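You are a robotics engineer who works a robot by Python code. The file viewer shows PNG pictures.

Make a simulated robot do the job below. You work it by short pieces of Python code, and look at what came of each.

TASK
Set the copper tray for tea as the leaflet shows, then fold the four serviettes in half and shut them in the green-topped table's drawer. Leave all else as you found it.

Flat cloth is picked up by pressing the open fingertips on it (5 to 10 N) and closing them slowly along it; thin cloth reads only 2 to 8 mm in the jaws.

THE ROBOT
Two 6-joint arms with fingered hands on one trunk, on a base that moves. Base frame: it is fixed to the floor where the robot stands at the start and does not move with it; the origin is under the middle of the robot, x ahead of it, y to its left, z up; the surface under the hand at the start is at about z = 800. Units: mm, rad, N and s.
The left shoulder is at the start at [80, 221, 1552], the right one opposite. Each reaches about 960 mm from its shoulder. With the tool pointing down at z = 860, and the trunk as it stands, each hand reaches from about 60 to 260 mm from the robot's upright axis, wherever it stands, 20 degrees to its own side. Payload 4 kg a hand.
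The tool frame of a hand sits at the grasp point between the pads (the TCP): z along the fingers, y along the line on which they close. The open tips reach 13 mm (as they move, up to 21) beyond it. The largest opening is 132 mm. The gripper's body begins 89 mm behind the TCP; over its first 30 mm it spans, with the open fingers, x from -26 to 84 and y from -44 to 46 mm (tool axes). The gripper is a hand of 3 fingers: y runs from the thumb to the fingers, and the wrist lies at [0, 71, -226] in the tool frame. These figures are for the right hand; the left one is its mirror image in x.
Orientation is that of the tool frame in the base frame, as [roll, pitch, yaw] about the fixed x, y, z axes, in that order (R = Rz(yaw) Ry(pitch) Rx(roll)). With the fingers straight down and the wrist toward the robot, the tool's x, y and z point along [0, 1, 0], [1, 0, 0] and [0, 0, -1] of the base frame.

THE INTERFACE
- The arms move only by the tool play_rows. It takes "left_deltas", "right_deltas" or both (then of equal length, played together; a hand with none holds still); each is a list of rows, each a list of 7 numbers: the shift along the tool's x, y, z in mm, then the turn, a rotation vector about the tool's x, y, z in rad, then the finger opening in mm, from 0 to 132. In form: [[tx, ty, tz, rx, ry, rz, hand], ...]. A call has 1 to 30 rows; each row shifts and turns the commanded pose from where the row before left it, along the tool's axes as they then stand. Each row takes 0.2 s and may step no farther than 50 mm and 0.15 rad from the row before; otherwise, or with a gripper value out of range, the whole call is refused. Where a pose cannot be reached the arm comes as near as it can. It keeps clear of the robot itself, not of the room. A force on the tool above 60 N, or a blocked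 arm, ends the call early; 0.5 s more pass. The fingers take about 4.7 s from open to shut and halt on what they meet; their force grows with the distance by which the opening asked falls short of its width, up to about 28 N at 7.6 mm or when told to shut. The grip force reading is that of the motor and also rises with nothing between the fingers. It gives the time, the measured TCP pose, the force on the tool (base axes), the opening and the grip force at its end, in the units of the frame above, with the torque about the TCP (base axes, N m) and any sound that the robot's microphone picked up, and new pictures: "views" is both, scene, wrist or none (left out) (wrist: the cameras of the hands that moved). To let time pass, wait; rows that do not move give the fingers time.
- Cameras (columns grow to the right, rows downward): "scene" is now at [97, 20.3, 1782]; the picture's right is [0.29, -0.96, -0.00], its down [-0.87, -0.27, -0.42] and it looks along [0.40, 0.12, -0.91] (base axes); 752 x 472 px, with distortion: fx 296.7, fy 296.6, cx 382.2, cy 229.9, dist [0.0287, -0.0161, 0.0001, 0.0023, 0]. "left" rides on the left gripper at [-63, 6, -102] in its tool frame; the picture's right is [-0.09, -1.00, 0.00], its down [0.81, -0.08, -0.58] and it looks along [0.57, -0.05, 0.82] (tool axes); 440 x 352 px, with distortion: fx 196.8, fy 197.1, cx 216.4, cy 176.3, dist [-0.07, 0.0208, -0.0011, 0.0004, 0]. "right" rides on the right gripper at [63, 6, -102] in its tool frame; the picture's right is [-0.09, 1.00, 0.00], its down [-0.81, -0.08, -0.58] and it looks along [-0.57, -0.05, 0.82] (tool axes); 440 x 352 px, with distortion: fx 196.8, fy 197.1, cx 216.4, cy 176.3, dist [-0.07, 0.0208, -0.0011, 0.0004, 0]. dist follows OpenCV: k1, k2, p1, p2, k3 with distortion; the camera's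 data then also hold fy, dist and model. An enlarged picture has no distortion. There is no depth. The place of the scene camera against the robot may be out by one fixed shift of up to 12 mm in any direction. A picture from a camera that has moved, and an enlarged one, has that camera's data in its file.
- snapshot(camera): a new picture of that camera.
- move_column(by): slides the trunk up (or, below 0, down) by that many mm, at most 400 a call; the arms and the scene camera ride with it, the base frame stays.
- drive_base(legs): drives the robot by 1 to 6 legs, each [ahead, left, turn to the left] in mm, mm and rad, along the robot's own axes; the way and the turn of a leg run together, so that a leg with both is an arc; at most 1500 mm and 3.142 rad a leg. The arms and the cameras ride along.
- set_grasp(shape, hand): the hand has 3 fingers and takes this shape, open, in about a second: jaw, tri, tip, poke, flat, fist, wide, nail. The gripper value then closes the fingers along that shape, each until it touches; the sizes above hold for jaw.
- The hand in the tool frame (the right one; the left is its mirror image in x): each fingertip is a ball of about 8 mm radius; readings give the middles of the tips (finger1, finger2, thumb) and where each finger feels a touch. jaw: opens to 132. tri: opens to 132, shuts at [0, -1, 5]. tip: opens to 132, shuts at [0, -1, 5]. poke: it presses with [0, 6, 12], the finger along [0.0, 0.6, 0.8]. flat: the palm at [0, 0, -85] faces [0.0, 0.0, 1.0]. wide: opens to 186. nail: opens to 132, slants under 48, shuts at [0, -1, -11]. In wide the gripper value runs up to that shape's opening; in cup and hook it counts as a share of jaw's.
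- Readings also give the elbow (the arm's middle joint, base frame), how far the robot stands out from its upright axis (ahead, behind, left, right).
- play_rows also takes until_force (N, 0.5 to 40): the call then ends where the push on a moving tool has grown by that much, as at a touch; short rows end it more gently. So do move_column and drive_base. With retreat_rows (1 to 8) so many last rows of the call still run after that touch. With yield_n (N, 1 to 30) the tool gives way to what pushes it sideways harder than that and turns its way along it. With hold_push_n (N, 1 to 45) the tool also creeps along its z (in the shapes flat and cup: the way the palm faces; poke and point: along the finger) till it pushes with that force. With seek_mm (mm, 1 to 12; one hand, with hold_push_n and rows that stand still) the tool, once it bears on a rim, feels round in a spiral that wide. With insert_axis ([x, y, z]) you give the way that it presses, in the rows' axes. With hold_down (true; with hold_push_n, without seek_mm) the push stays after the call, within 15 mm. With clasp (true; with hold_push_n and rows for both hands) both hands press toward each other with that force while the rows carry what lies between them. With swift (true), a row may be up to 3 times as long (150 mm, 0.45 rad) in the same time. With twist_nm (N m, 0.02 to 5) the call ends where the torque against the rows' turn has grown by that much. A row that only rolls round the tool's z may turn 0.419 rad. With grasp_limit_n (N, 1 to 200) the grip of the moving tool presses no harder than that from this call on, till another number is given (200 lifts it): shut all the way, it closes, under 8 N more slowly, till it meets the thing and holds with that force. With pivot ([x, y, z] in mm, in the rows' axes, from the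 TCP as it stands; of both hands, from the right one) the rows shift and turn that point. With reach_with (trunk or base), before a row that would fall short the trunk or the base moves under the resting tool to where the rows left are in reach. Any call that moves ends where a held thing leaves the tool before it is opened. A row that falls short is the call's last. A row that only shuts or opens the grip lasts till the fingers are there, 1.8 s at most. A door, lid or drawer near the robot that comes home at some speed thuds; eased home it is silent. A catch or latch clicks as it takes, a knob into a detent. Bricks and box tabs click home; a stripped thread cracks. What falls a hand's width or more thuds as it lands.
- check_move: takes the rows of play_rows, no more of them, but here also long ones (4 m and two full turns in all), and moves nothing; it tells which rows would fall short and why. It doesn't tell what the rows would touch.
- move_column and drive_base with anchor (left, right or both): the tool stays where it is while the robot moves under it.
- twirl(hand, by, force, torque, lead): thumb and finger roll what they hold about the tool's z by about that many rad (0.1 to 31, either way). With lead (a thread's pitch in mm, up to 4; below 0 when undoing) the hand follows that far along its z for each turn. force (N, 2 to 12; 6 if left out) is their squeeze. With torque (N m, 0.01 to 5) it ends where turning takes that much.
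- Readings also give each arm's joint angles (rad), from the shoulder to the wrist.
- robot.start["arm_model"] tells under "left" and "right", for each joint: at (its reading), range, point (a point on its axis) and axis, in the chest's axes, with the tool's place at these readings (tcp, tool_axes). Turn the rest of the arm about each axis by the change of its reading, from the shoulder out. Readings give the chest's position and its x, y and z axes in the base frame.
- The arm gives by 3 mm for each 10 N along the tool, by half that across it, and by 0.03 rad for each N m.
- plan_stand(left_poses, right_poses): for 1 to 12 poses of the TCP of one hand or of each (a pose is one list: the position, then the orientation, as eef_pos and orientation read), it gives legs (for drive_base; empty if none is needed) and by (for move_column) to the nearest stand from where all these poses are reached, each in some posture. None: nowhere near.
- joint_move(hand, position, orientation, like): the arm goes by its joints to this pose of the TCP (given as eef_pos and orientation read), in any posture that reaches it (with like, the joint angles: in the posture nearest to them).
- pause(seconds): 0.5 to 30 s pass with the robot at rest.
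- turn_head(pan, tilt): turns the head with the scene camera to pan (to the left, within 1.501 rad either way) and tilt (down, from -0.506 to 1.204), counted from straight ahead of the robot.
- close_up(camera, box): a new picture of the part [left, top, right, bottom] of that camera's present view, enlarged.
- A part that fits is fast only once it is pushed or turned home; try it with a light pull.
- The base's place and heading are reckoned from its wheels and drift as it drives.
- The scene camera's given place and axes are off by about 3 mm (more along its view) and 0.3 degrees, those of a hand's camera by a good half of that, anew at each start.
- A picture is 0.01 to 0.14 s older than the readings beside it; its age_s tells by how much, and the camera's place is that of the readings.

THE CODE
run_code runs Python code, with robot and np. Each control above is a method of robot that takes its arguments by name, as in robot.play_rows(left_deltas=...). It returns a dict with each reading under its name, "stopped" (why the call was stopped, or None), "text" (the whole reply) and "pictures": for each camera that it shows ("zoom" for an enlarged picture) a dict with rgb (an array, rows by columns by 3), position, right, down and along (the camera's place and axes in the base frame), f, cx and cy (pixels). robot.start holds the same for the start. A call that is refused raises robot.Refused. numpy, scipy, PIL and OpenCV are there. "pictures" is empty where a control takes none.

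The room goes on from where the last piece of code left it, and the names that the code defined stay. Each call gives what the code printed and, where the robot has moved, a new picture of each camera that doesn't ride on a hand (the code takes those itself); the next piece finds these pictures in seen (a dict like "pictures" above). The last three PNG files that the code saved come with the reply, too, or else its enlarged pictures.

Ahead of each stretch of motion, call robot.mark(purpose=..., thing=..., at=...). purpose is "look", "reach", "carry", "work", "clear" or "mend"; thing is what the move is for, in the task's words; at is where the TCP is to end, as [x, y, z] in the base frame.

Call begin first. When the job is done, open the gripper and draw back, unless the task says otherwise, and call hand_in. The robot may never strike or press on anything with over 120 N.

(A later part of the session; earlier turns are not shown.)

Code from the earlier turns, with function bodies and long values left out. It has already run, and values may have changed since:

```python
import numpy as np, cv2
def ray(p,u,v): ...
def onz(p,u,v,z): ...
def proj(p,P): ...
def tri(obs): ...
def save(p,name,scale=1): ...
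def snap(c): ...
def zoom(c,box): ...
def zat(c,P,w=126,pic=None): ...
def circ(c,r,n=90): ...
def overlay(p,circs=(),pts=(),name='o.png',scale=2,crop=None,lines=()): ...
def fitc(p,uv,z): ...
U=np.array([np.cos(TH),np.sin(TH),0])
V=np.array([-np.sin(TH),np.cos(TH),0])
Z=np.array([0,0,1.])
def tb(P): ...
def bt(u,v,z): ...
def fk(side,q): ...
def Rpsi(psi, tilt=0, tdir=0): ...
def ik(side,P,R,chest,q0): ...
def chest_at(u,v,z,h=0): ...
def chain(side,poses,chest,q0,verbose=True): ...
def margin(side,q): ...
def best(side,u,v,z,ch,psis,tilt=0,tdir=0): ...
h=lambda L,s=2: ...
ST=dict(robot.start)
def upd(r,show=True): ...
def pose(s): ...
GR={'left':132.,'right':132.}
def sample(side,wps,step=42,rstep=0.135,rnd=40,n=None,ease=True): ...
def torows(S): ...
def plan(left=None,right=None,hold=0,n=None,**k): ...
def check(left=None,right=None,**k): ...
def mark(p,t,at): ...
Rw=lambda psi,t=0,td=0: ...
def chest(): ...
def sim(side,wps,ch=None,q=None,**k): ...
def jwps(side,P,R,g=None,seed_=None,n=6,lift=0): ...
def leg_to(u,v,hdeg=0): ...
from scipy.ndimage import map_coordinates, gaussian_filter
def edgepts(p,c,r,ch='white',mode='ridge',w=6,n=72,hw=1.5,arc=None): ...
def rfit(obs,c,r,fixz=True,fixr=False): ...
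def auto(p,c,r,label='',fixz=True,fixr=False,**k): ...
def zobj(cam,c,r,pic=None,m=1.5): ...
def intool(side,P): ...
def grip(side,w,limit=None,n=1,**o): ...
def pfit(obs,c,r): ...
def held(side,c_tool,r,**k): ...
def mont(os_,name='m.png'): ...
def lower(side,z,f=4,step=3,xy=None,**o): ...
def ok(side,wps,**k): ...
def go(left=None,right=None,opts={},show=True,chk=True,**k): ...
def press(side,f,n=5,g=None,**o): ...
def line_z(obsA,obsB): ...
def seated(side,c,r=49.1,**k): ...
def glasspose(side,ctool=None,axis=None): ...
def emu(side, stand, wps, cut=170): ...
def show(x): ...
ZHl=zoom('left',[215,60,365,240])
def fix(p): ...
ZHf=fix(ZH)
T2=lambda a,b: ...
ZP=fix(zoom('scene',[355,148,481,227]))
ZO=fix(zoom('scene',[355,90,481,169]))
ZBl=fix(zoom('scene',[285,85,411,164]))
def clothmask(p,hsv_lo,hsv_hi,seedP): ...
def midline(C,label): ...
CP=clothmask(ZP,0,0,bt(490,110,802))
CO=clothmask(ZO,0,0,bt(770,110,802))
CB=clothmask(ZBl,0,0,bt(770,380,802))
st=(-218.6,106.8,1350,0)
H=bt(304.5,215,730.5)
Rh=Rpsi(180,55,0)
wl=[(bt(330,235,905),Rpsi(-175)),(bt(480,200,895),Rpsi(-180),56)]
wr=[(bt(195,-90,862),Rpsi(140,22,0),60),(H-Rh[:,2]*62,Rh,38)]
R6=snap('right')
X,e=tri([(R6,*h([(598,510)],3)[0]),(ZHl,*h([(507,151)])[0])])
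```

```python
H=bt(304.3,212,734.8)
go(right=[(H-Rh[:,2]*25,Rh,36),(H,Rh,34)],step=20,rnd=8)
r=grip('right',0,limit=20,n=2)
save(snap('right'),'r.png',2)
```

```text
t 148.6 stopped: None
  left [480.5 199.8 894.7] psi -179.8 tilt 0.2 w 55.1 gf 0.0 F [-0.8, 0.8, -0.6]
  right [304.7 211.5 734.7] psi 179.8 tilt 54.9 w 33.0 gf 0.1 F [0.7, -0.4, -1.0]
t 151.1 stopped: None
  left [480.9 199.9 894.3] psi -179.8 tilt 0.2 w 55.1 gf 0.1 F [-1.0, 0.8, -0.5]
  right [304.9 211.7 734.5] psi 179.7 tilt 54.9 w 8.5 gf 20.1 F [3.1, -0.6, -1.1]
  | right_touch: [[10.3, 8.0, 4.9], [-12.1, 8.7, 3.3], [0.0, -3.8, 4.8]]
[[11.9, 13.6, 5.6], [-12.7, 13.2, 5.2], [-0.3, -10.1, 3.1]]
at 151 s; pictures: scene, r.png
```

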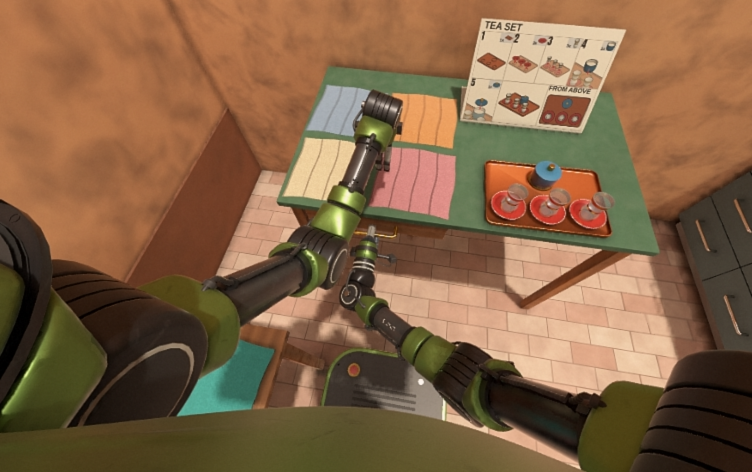

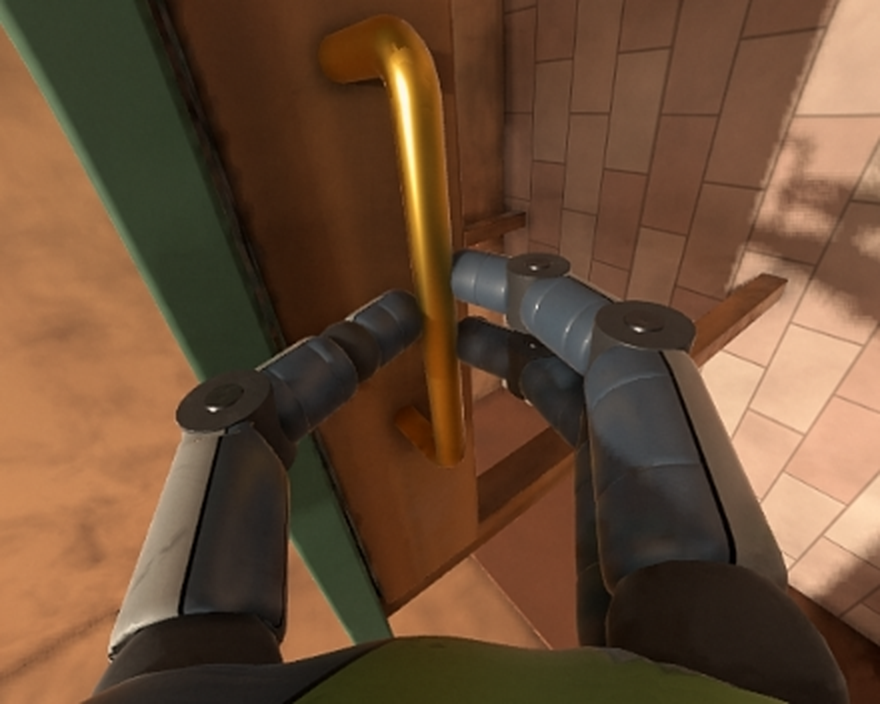

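```python
print('underside back edge',[tb(onz(R6,*h([x],3)[0],694)) for x in [(750,100),(750,250)]])
P,R=pose('right');P_h0=P.copy()
mark('work','drawer',P-U*255)
r=go(right=[(P-U*170,)],step=22,opts=dict(yield_n=8))
print(ST['right_touch'])
save(snap('right'),'r.png',2);save(zoom('scene',[280,180,490,330]),'z.png',1.5)
```

```text
underside back edge [array([301. , 149.3, 694. ]), array([301.2, 185.6, 694. ])]
t 153.4 stopped: None
  left [480.8 200.  894.4] psi -179.8 tilt 0.2 w 55.1 gf 0.1 F [-0.6, 0.5, -0.8]
  right [134.8 212.1 734.7] psi 179.7 tilt 54.9 w 8.8 gf 19.8 F [3.9, 1.5, -0.8]
  | right_touch: [[11.3, 8.1, 4.8], [-12.2, 7.8, 4.7], [0.1, -3.8, 4.8]]
[[11.3, 8.1, 4.8], [-12.2, 7.8, 4.7], [0.1, -3.8, 4.8]]
at 153 s; pictures: scene, r.png, z.png
```

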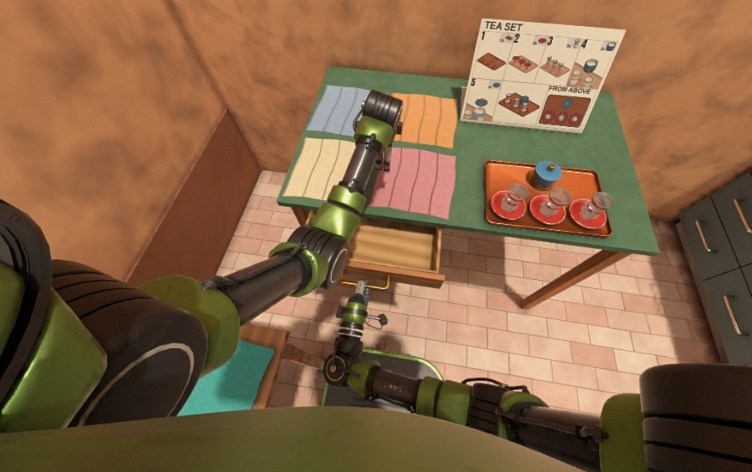

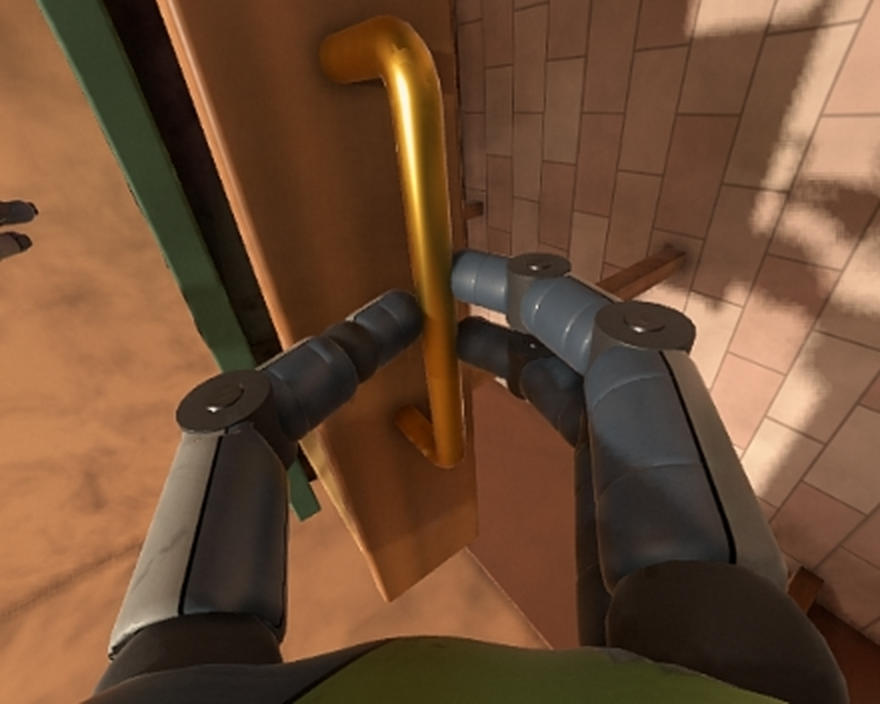

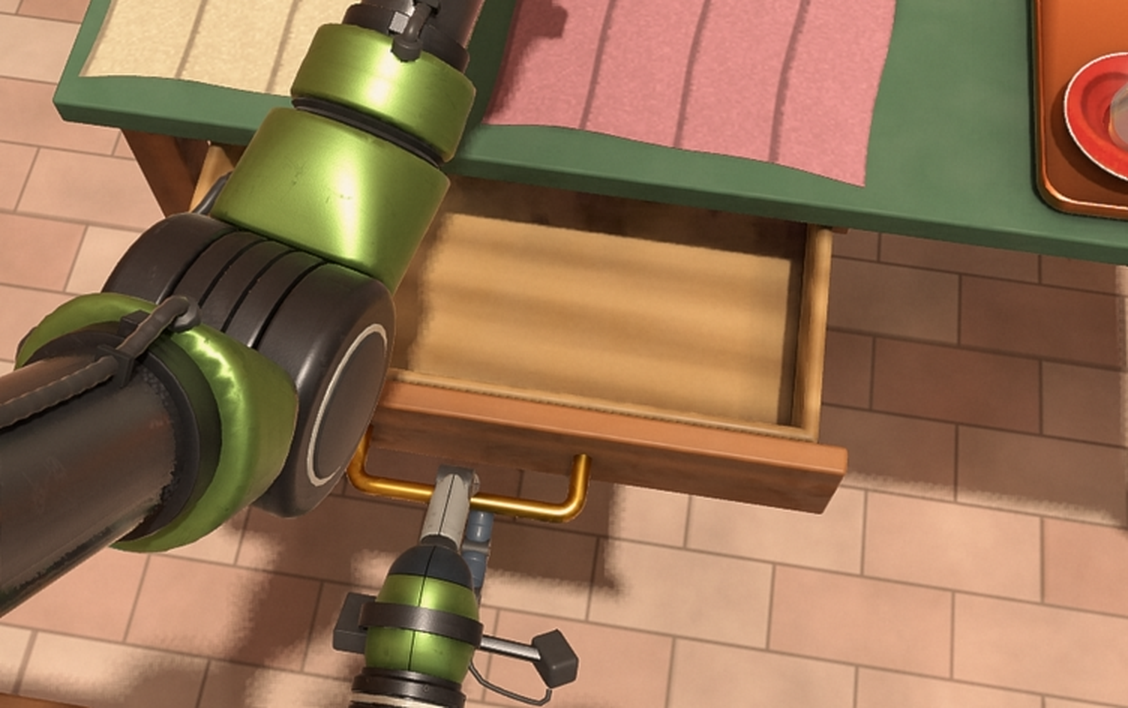

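```python
P,R=pose('right')
r=go(right=[(P_h0-U*265,)],step=10,ease=False,opts=dict(until_force=10))
print(ST['right_touch'])
ZD=fix(zoom('scene',[280,190,490,340]));save(ZD,'z.png',1.5)
```

```text
t 157.7 stopped: None
  left [480.7 200.3 894.4] psi -179.8 tilt 0.2 w 55.1 gf 0.2 F [-0.7, 0.7, -0.7]
  right [ 39.3 212.3 734.6] psi 179.7 tilt 54.9 w 8.8 gf 20.2 F [4.8, 4.1, -1.0]
  | right_touch: [[11.1, 7.9, 4.9], [-12.4, 8.1, 4.7], [0.4, -3.1, 3.5]]
[[11.1, 7.9, 4.9], [-12.4, 8.1, 4.7], [0.4, -3.1, 3.5]]
at 158 s; pictures: scene, z.png
```

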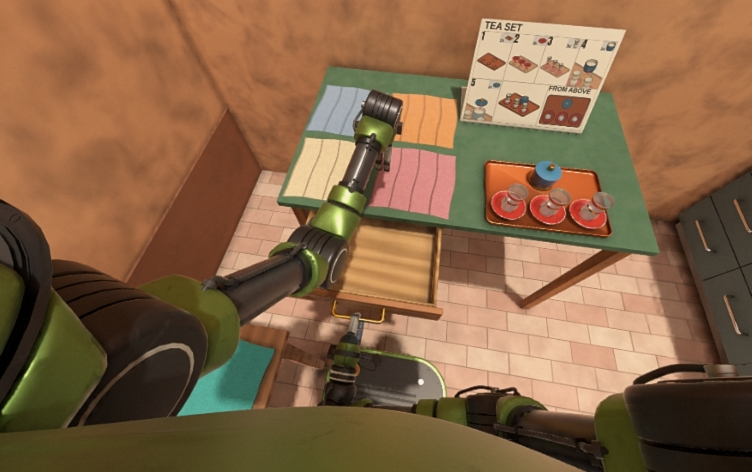

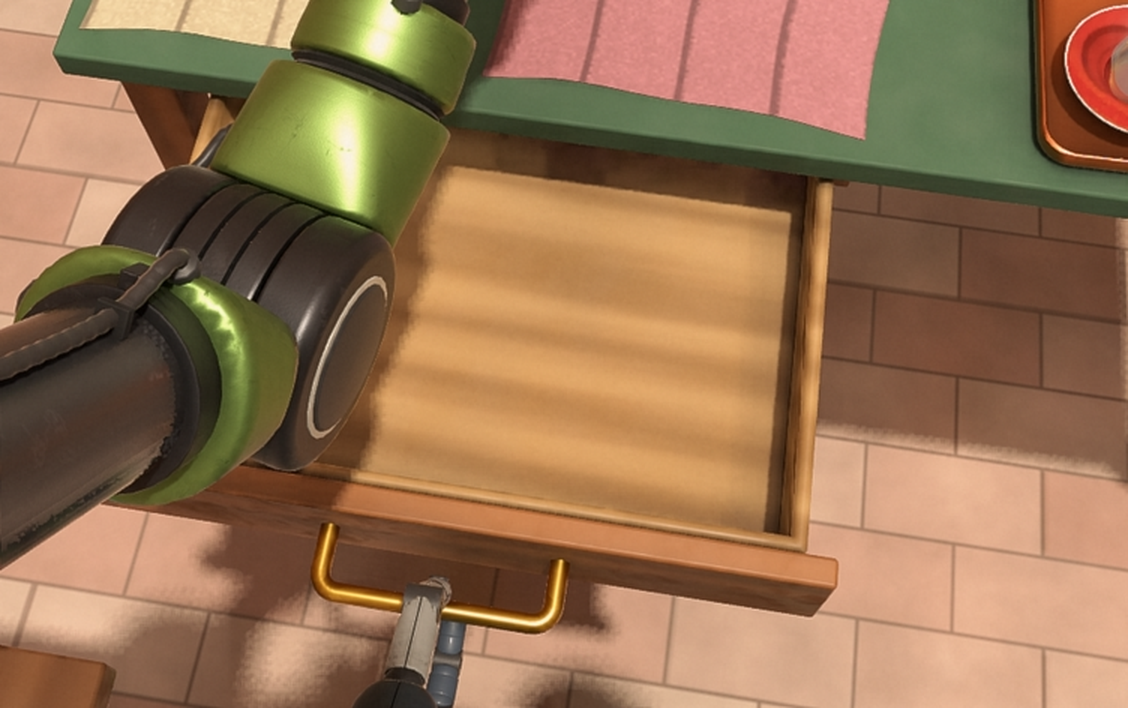

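```python
print('front top corner',[tb(onz(ZD,*h([x],1.5)[0],772)) for x in [(836,560),(836,585)]])
for z in (755,765): print('box top',z,[tb(onz(ZD,*h([x],1.5)[0],z)) for x in [(792,538),(815,190),(500,494)]])
print('floor/wall',[tb(onz(ZD,*h([x],1.5)[0],z)) for z in (697,705) for x in [(779,530),(803,200)]])
P,R=pose('right');mark('clear','drawer handle',P-R[:,2]*16+Z*60)
r=grip('right',28,n=1)
def Rv(t=0,ps=180): return Rpsi(ps,t,0)
wr=[(P-R[:,2]*16,None,36),(P-R[:,2]*18+Z*70,Rv(48),50),(bt(250,60,880),Rv(20),56),(bt(482,13,850),Rv(),56)]
sim('right',wr,rnd=30);print(ok('right',wr,rnd=30))
```

```text
front top corner [array([ 85.8, -10.9, 772. ]), array([ 71.6, -11.6, 772. ])]
box top 755 [array([ 99.3,  12.7, 755. ]), array([334.7,  13.3, 755. ]), array([100. , 187.8, 755. ])]
box top 765 [array([ 96.6,  14.1, 765. ]), array([329.1,  14.6, 765. ]), array([ 97.2, 187. , 765. ])]
floor/wall [array([119. ,  13.5, 697. ]), array([357.6,  13.6, 697. ]), array([116.8,  14.5, 705. ]), array([353.2,  14.6, 705. ])]
t 160.2 stopped: None
  left [480.5 199.7 894.6] psi -179.8 tilt 0.2 w 55.1 gf 0.1 F [-0.7, 0.7, -0.7]
  right [ 39.1 212.6 734.1] psi 179.7 tilt 54.9 w 28.6 gf 0.0 F [1.4, -0.1, -1.0]
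[[11.9, 22.5, 5.8], [-11.8, 22.1, 4.8], [-0.3, -22.6, 4.1]]
right worst err 0.0 min margin 0.11 [-0.23  0.54  1.23 -0.16 -1.08 -2.89] elbow [  77.  -64. 1047.] wrist [ 411.   13. 1076.]
every row is in reach
at 160 s; pictures: scene
```

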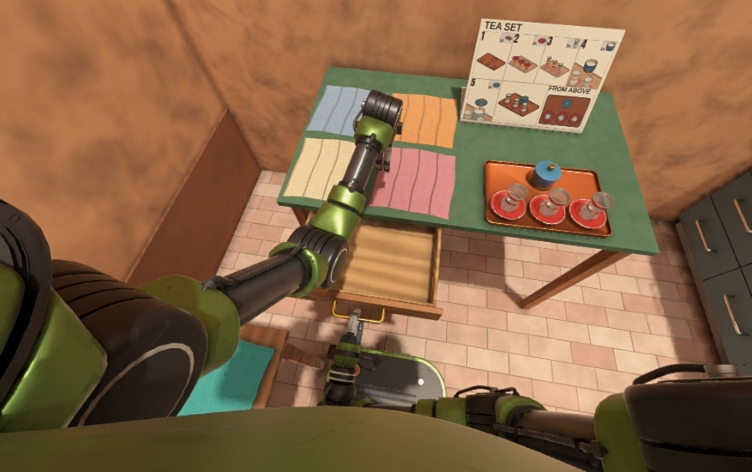

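```python
wr[-1]=(bt(482,13,885),Rv(),56)
mark('reach','pink serviette',bt(482,13,815))
go(right=wr,rnd=30)
def ortho(p,u0,u1,v0,v1,z=802,s=2,grid=50):
    us=np.arange(u1,u0,-1/s);vs=np.arange(v1,v0,-1/s);VV,UU=np.meshgrid(vs,us)
    Pw=UU.reshape(-1,1)*U+VV.reshape(-1,1)*V+z*Z
    X=Pw-np.array(p['position']);d=X@np.array(p['along']);x=X@np.array(p['right'])/d;y=X@np.array(p['down'])/d
    bad=(d<=0)|(x*x+y*y>3.2)
    if p.get('dist') is not None:
        k1,k2,p1,p2,k3=p['dist'];r2=x*x+y*y;f=1+k1*r2+k2*r2*r2+k3*r2**3
        x,y=x*f+2*p1*x*y+p2*(r2+2*x*x),y*f+p1*(r2+2*y*y)+2*p2*x*y
    mx=p['f']*x+p['cx'];my=p.get('fy',p['f'])*y+p['cy'];mx[bad]=-9
    im=cv2.remap(np.ascontiguousarray(p['rgb']).astype('uint8'),mx.reshape(UU.shape).astype('float32'),my.reshape(UU.shape).astype('float32'),cv2.INTER_CUBIC)
    raw=im.copy()
    if grid:
        for u in range(int(np.ceil(u0/grid))*grid,int(u1),grid):
            for v in range(int(np.ceil(v0/grid))*grid,int(v1),grid): cv2.drawMarker(im,(int((v1-v)*s),int((u1-u)*s)),(0,255,255),cv2.MARKER_CROSS,7,1)
            cv2.putText(im,str(u),(2,int((u1-u)*s)+4),0,0.4,(255,255,0),1)
        for v in range(int(np.ceil(v0/grid))*grid,int(v1),grid): cv2.putText(im,str(v),(int((v1-v)*s)-12,12),0,0.4,(255,255,0),1)
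    return im,raw,us,vs
def edges(p,um,vlist,z=802):
    # near and far edge of a cloth lying around u=um, along lines v
    out=[]
    for v in vlist:
        _,raw,us,vs=ortho(p,um-170,um+170,v-2,v+2,z,s=4,grid=0);c=raw.astype(float).mean(1)
        g=(c[:,1]-c[:,0])/(c.sum(1)+30);g=gaussian_filter(g,2);d=np.gradient(g)
        fi=np.where(abs(us-um-126)<22)[0];ni=np.where(abs(us-um+126)<22)[0]
        f=us[fi[np.argmin(d[fi])]];n=us[ni[np.argmax(d[ni])]];out.append((v,n,f,(n+f)/2,f-n))
    return np.array(out)
La=snap('left');Ra=snap('right')
print('L\n',edges(La,489,[225,210,197,180,160]));print('R\n',edges(Ra,482,[-10,0,13,30,50]))
save(np.hstack([ortho(La,320,660,-60,290)[0],ortho(Ra,320,660,-60,290)[0]]),'m.png')
```

```text
t 163.9 stopped: None
  left [480.2 199.3 894.9] psi -179.8 tilt 0.3 w 55.1 gf 0.0 F [-0.9, 0.4, -0.7]
  right [481.8  11.7 886.3] psi -179.6 tilt 0.1 w 54.7 gf 0.0 F [-0.1, -0.7, -0.3]
L
 [[225.  362.5 612.2 487.4 249.8]
 [210.  364.5 612.2 488.4 247.8]
 [197.  365.  612.  488.5 247. ]
 [180.  365.8 612.  488.9 246.2]
 [160.  384.8 613.  498.9 228.2]]
R
 [[-10.  356.  608.2 482.1 252.2]
 [  0.  357.8 608.5 483.1 250.8]
 [ 13.  359.8 609.  484.4 249.2]
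 [ 30.  362.8 610.8 486.8 248. ]
 [ 50.  351.  614.5 482.8 263.5]]
at 164 s; pictures: scene, m.png
```

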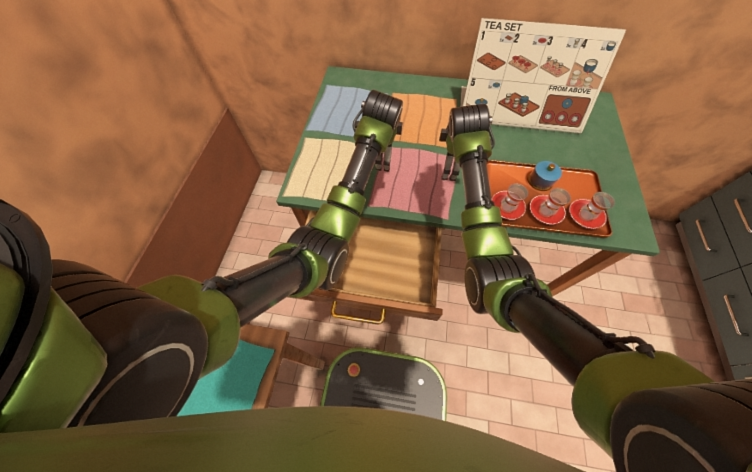

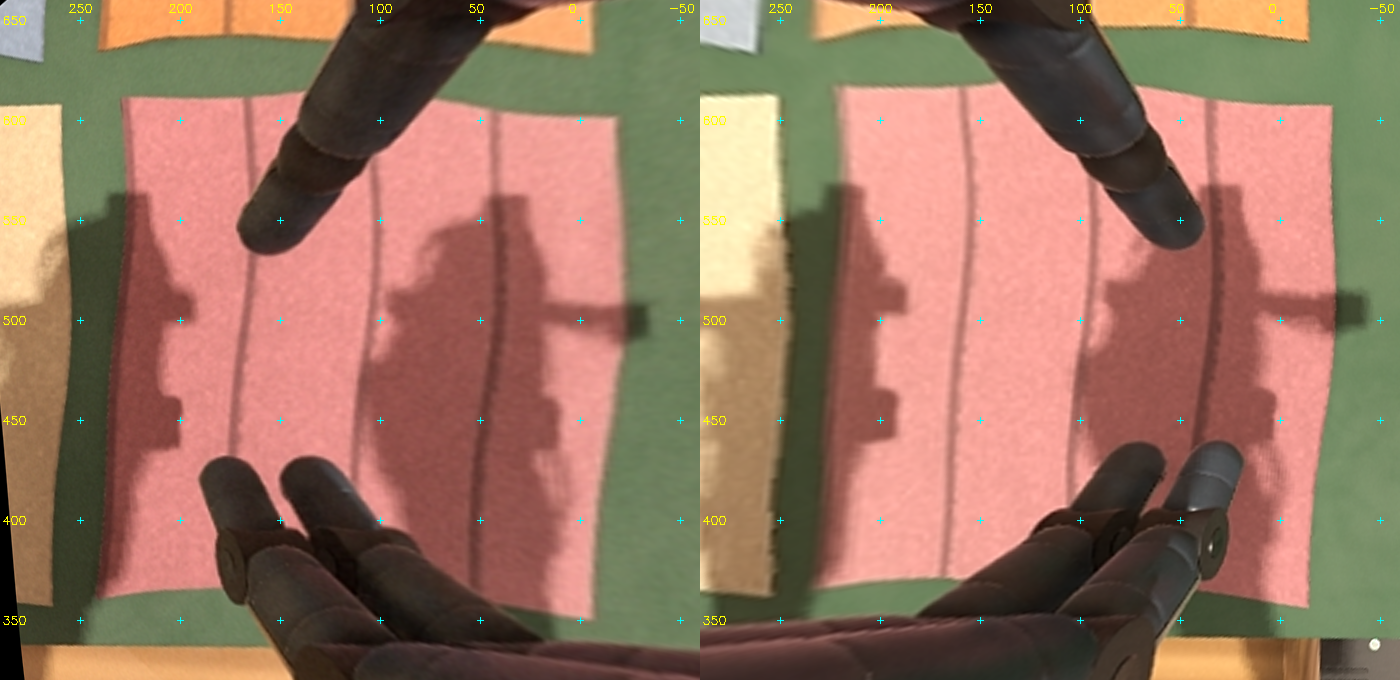

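```python
def pinch(PLp,PRp,RL=None,RR=None,w0=56,f=7,rate=4.5):
    RL=Rv() if RL is None else RL;RR=Rv() if RR is None else RR
    go(left=[(np.r_[PLp[:2],840],RL,w0),(np.r_[PLp[:2],818],)],right=[(np.r_[PRp[:2],840],RR,w0),(np.r_[PRp[:2],818],)],step=28,rnd=10)
    ws=[w0]*5+list(np.arange(w0-rate,0,-rate))+[0,0,0]
    rows=[[0,0,0,0,0,0,float(w)] for w in ws]
    r=robot.play_rows(left_deltas=rows,right_deltas=rows,hold_push_n=f,grasp_limit_n=200);GR['left']=GR['right']=0;upd(r)
    print(r['left_fingertips'],r['right_fingertips']);return r
r=pinch(bt(488.5,195,0),bt(484,10,0))
save(np.hstack([snap('left')['rgb'],snap('right')['rgb']]),'m.png',2);save(zoom('scene',[350,120,500,230]),'z.png',1.5)
```

```text
t 165.3 stopped: None
  left [488.6 194.6 817.6] psi 179.7 tilt 0.2 w 55.4 gf 0.2 F [-0.6, 0.3, 0.4]
  right [484.8  10.3 817. ] psi 179.9 tilt 0.4 w 54.7 gf 0.1 F [0.1, 0.1, 0.5]
t 167.4 stopped: stopped in row 7 (left hand): the held thing left the tool; the commanded pose is now the measured one
  left [489.  194.3 814.3] psi 179.8 tilt 0.4 w 44.9 gf 0.1 F [0.1, 0.6, 4.7]
  right [485.1  10.4 814.5] psi 179.9 tilt 0.4 w 43.9 gf 0.1 F [-1.8, -0.1, 4.1]
[[-11.5, 29.4, 5.1], [12.5, 30.7, 5.8], [-0.4, -30.9, 3.3]] [[11.8, 29.4, 5.2], [-12.2, 30.9, 4.9], [0.2, -29.4, 3.8]]
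at 168 s; pictures: scene, m.png, z.png
```

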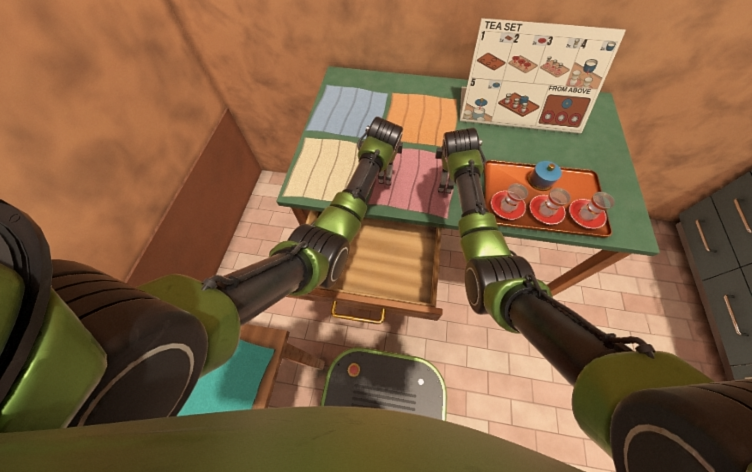

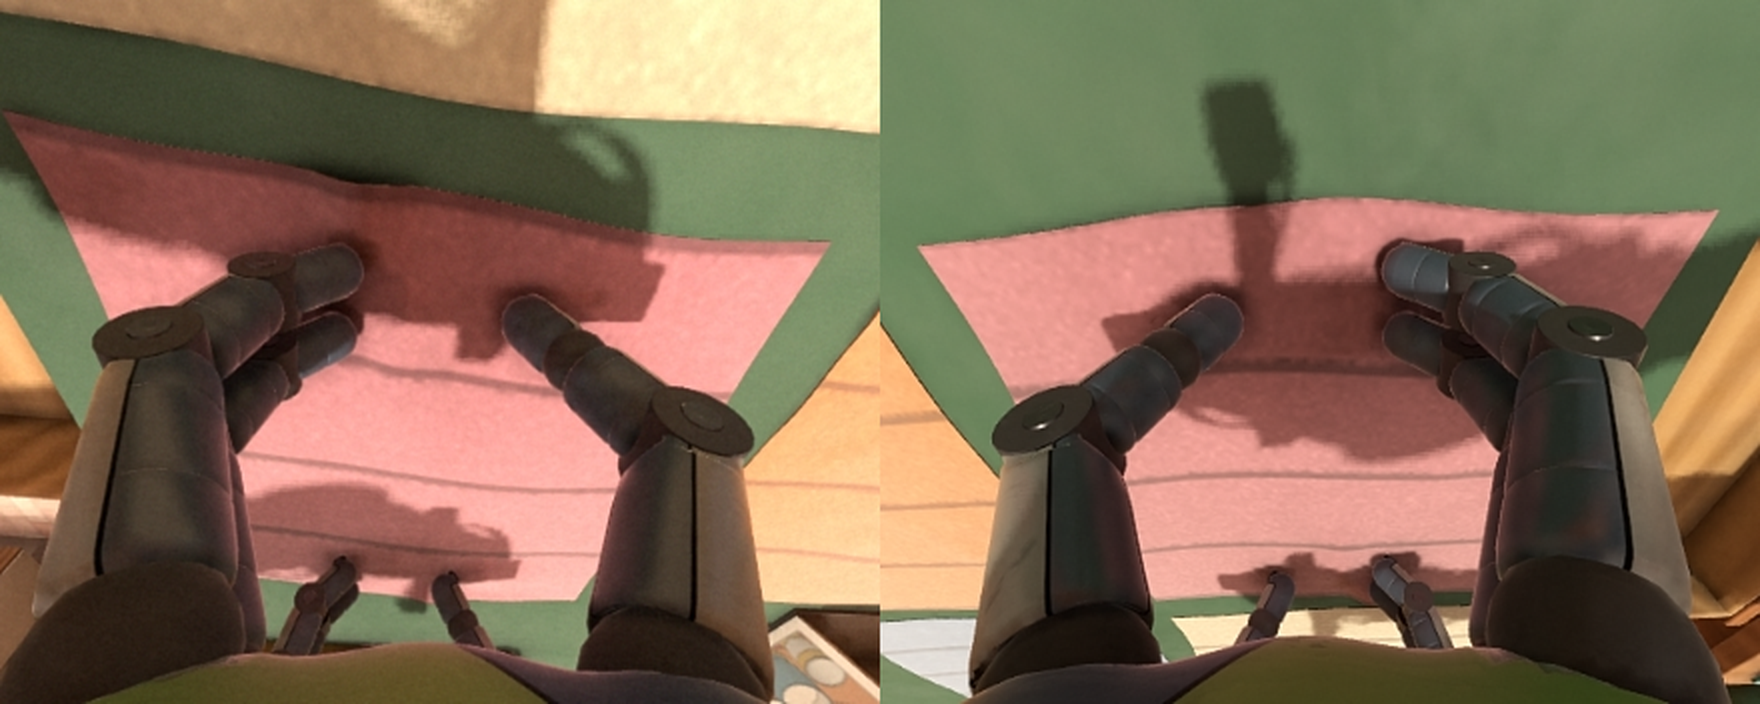

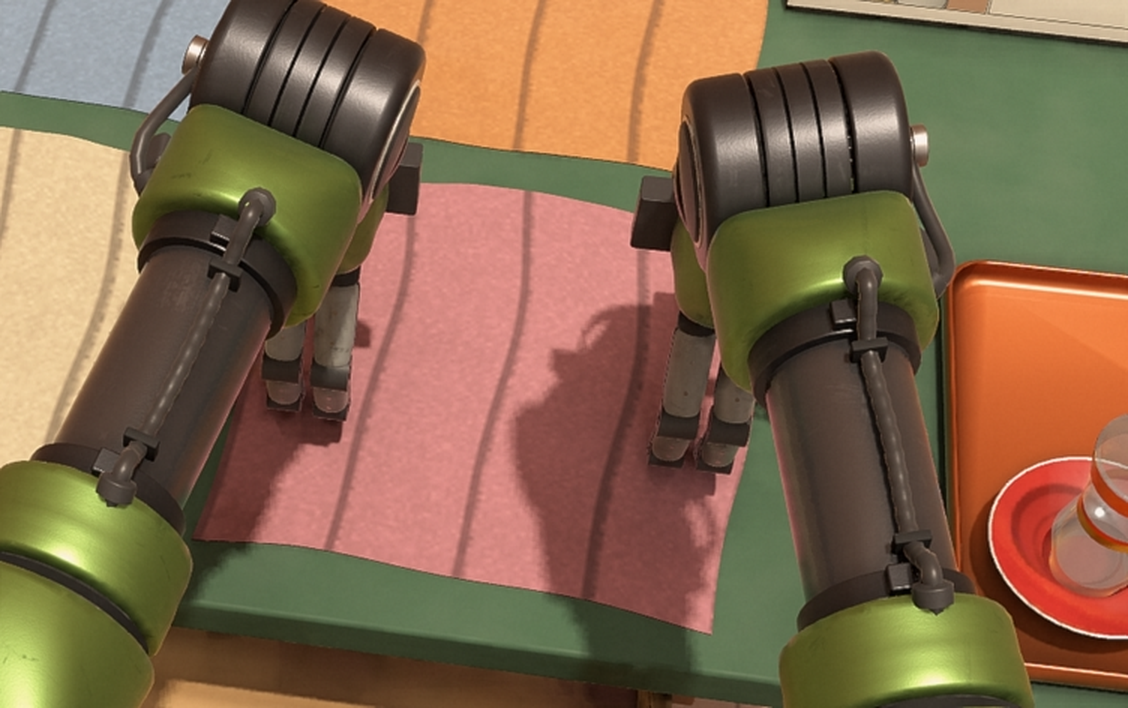

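```python
def corners():
    La=snap('left');Ra=snap('right');print('L',edges(La,489,[222]),'R',edges(Ra,482,[-10]));return La,Ra
corners()
def closeon(f=7,rate=4.5):
    w0=max(ST['left_width'],ST['right_width'])
    ws=[w0]*2+list(np.arange(w0-rate,0,-rate))+[0,0,0]
    rows=[[0,0,0,0,0,0,float(w)] for w in ws]
    r=robot.play_rows(left_deltas=rows,right_deltas=rows,hold_push_n=f,grasp_limit_n=200);GR['left']=GR['right']=0;upd(r)
    print(r['left_fingertips'],r['right_fingertips']);return r
r=closeon()
La,Ra=corners()
save(np.hstack([La['rgb'],Ra['rgb']]),'m.png',2);save(zoom('scene',[350,120,500,230]),'z.png',1.5)
```

```text
L [[222.  372.  609.8 490.9 237.8]] R [[-10.  359.5 608.  483.8 248.5]]
t 168.9 stopped: stopped in row 1 (right hand): the held thing left the tool; the commanded pose is now the measured one
  left [489.2 194.  813.7] psi 179.8 tilt 0.6 w 34.0 gf 6.3 F [-0.4, 0.7, -0.2]
  right [485.7  10.3 814.8] psi 179.9 tilt 0.5 w 43.2 gf 0.1 F [-0.2, -0.3, 4.0]
[[-12.1, 22.9, 4.1], [12.1, 22.5, 3.9], [0.8, -21.8, 2.0]] [[11.8, 29.4, 5.2], [-12.2, 30.9, 4.9], [0.0, -30.0, 3.6]]
L [[222.  379.  610.5 494.8 231.5]] R [[-10.  361.8 608.2 485.  246.5]]
at 170 s; pictures: scene, m.png, z.png
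```

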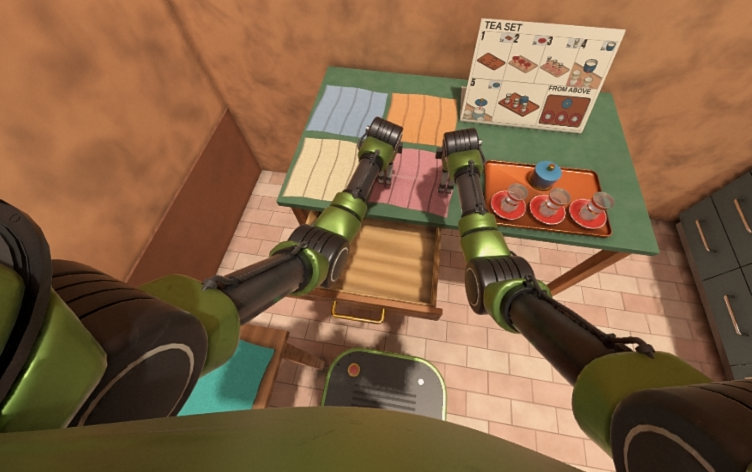

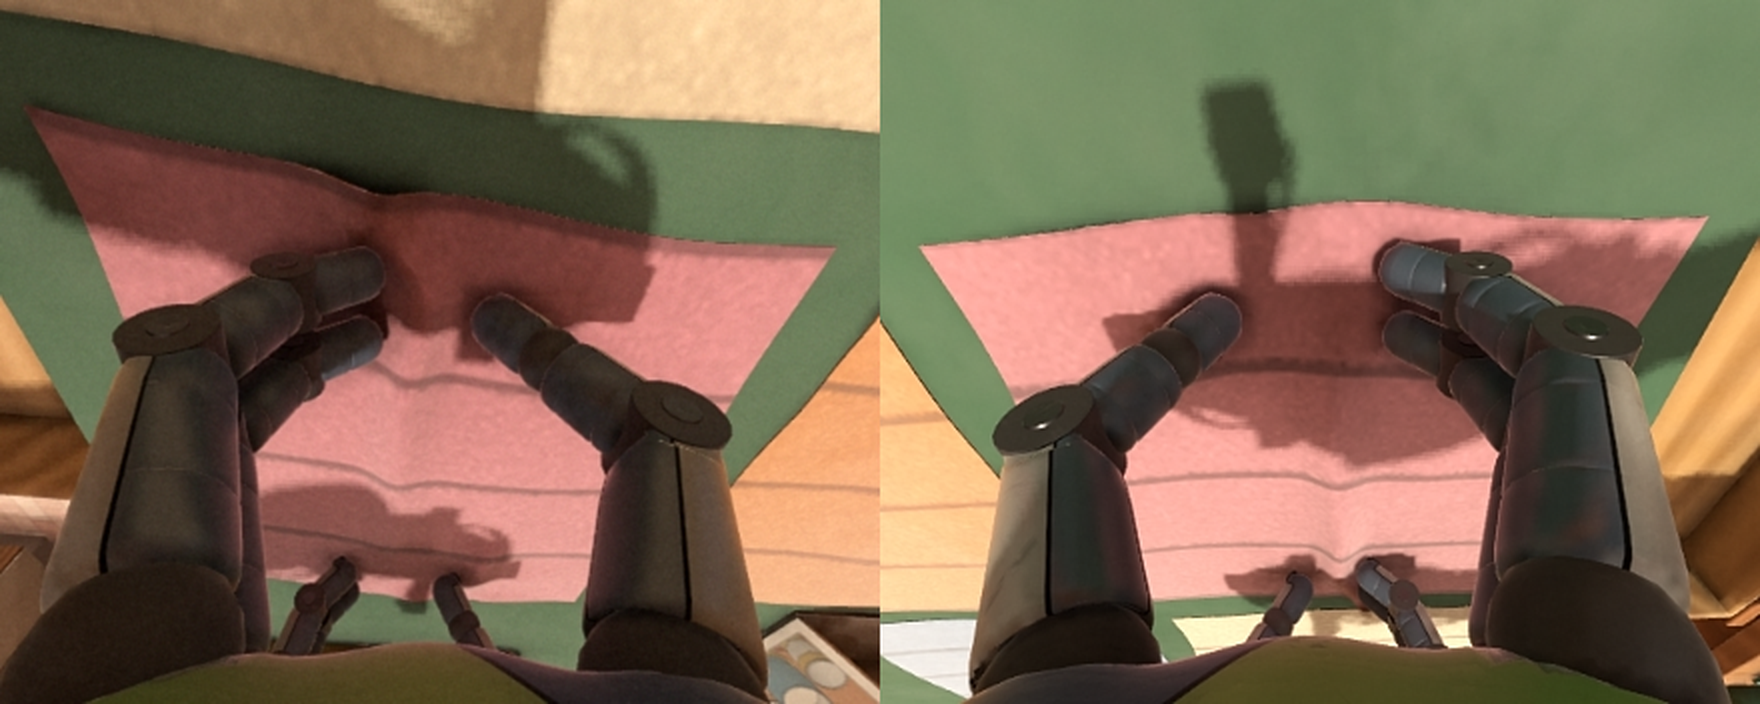

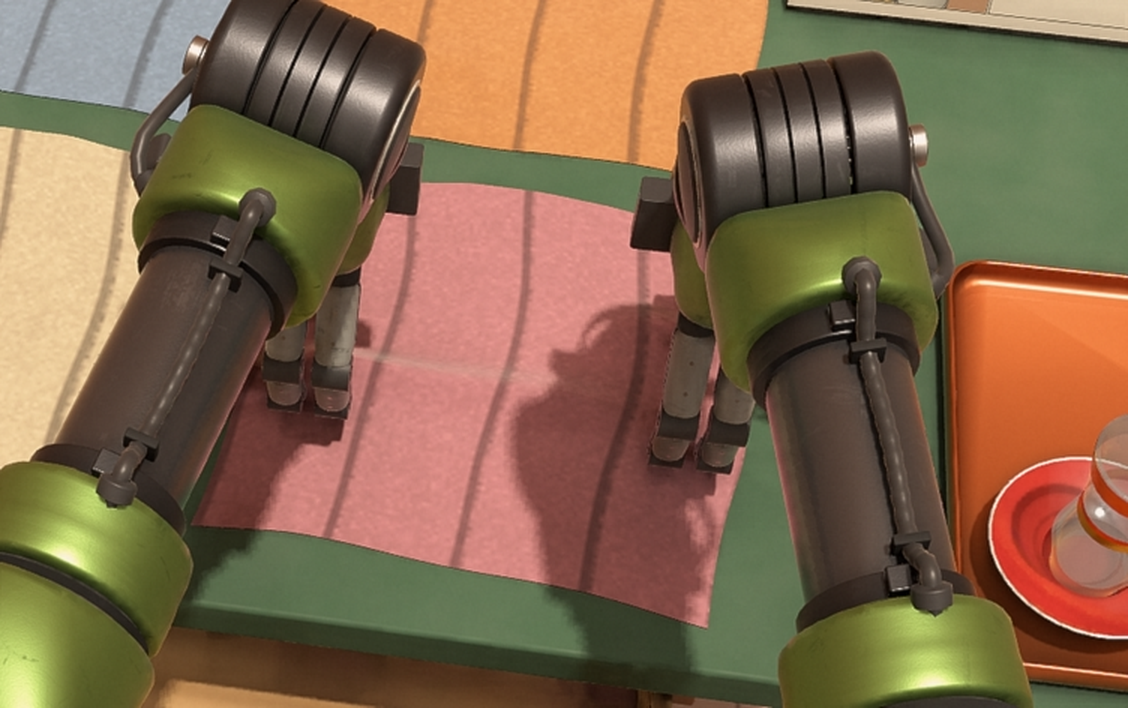

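```python
r=robot.pause(seconds=0.5);upd(r);print(r['text'])
```

```text
t 170.0 stopped: None
  left [488.9 193.8 814.5] psi 179.8 tilt 0.4 w 46.2 gf 0.1 F [-0.9, 0.9, 0.9]
  right [484.6  10.3 815. ] psi 179.9 tilt 0.5 w 45.9 gf 0.0 F [-1.7, -0.2, 4.3]
t: 170.0
left_eef_pos: [514.9, 106.9, 814.5]
left_orientation: [3.135, -0.002, -1.747]
left_force: [-0.9, 0.9, 0.9]
left_mean force: [-0.66, 0.85, 1.08]
left_wrist_torque: [-0.15, -0.11, -0.02]
left_width: 46.2
left_grip_force: 0.1
left_shape: jaw
left_fingertips: [[-11.9, 30.6, 4.3], [12.0, 30.7, 4.7], [-0.1, -32.6, 4.3]]
left_joint angles: [-0.232, 0.548, 0.0, 1.112, -0.176, -0.986, -2.864]
left_elbow: [128.0, 256.0, 1050.0]
right_eef_pos: [479.2, -73.2, 815.0]
right_orientation: [3.135, -0.005, -1.745]
right_force: [-1.7, -0.2, 4.3]
right_mean force: [-1.03, -0.31, 4.35]
right_wrist_torque: [0.04, -0.08, 0.0]
right_width: 45.9
right_grip_force: 0.0
right_shape: jaw
right_fingertips: [[11.9, 33.3, 5.0], [-12.3, 29.5, 4.8], [-0.4, -32.4, 3.7]]
right_joint angles: [-0.227, 0.532, 0.0, 1.138, -0.176, -0.997, -2.875]
right_elbow: [65.0, -77.0, 1046.0]
trunk travel left (down, up): [-603.0, 237.0]
robot x, y, heading: [-195.9, 146.8, -0.176]
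stands out: [780.0, 290.0, 310.0, 310.0]
chest position: [-194.4, 142.6, 1350.3]
chest axes: [[0.9846, -0.1745, -0.0025], [0.1745, 0.9847, 0.0], [0.0025, -0.0004, 1.0]]
head pan, tilt: [0.15, 1.08]
at 170 s; pictures: scene
```

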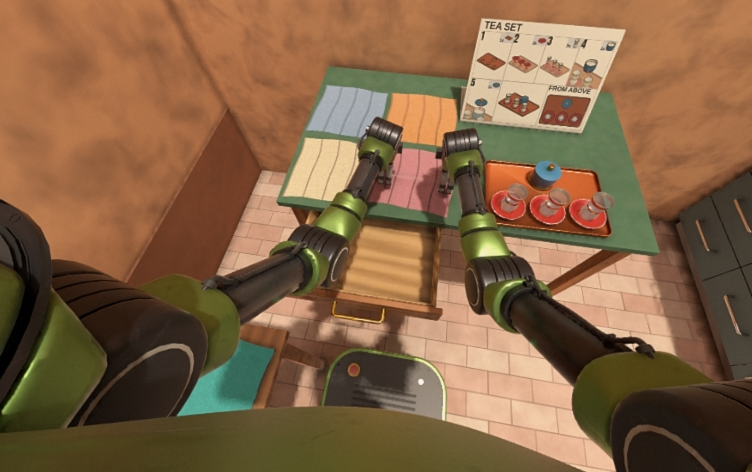

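```python
La,Ra=corners()
save(np.hstack([ortho(La,320,660,-60,290)[0],ortho(Ra,320,660,-60,290)[0]]),'m.png')
save(np.hstack([zoom('left',[140,80,300,208])['rgb'],zoom('right',[140,80,300,208])['rgb']]),'z.png',2)
```

```text
L [[222.  380.2 610.5 495.4 230.2]] R [[-10.  362.5 608.  485.2 245.5]]
at 170 s; pictures: m.png, z.png
```

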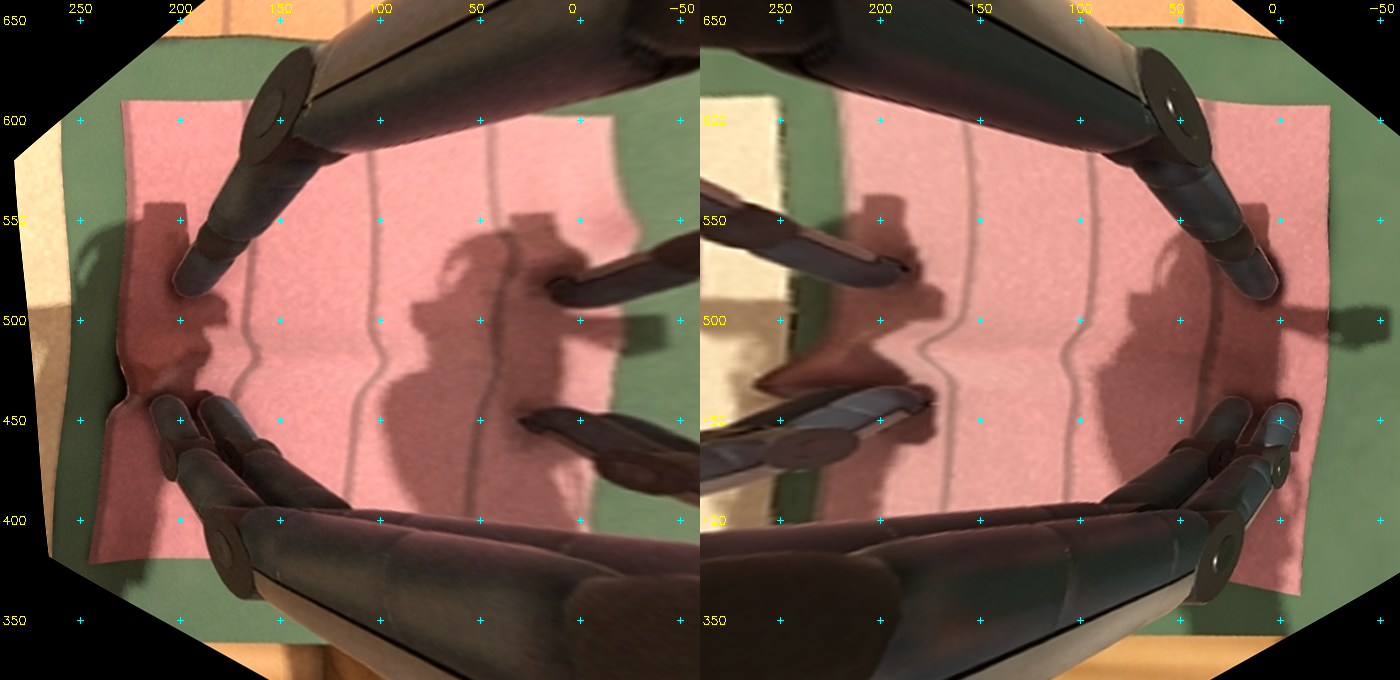

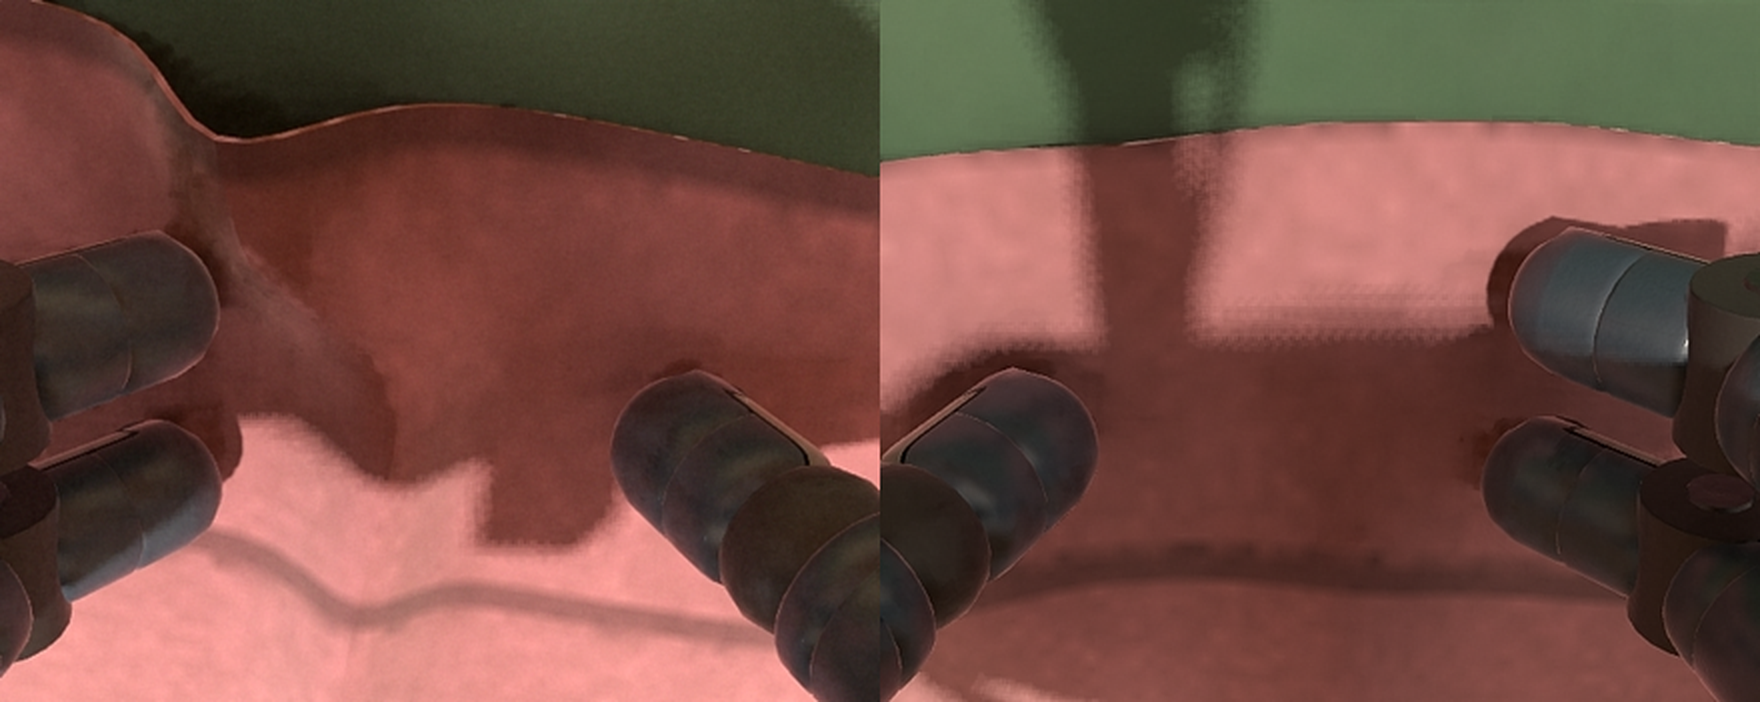

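```python
mark('work','pink serviette',bt(490,195,814))
r=robot.play_rows(left_deltas=[[0,-2,-2.5,-0.02,0,0,50],[0,-4.3,0,-0.022,0,0,50]],right_deltas=[[0,0,-2,-0.02,0,0,50],[0,-0.6,0,-0.022,0,0,50]]);upd(r)
def shut(w0,f=9,npush=6):
    rows=[[0,0,0,0,0,0,float(w)] for w in [w0]*npush+[0,0]]
    r=robot.play_rows(left_deltas=rows,right_deltas=rows,hold_push_n=f,grasp_limit_n=200);GR['left']=GR['right']=0;upd(r)
    print(r['left_fingertips'],r['right_fingertips']);return r
r=shut(50)
La,Ra=corners()
save(np.hstack([La['rgb'],Ra['rgb']]),'m.png',2);save(zoom('scene',[350,120,500,230]),'z.png',1.5)
```

```text
t 171.1 stopped: None
  left [494.8 194.5 816.8] psi 179.8 tilt 2.6 w 51.0 gf 0.0 F [-0.7, -0.1, -0.4]
  right [484.3  10.3 816.2] psi 179.8 tilt 2.6 w 52.4 gf 0.1 F [-1.6, 0.3, 3.3]
t 176.6 stopped: None
  left [495.7 193.2 812.1] psi 179.7 tilt 2.1 w 8.2 gf 27.8 F [-2.0, -0.1, 10.4]
  right [485.   10.3 811.2] psi 179.9 tilt 2.4 w 6.1 gf 28.0 F [0.2, 0.3, 8.7]
[[-11.5, -5.9, 0.5], [12.7, -6.9, 0.8], [0.3, -16.7, 1.0]] [[11.6, -10.9, -1.0], [-12.2, -10.1, 0.4], [-0.4, -13.7, -0.4]]
L [[222.  383.5 593.5 488.5 210. ]] R [[-10.  355.2 591.2 473.2 236. ]]
at 177 s; pictures: scene, m.png, z.png
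```

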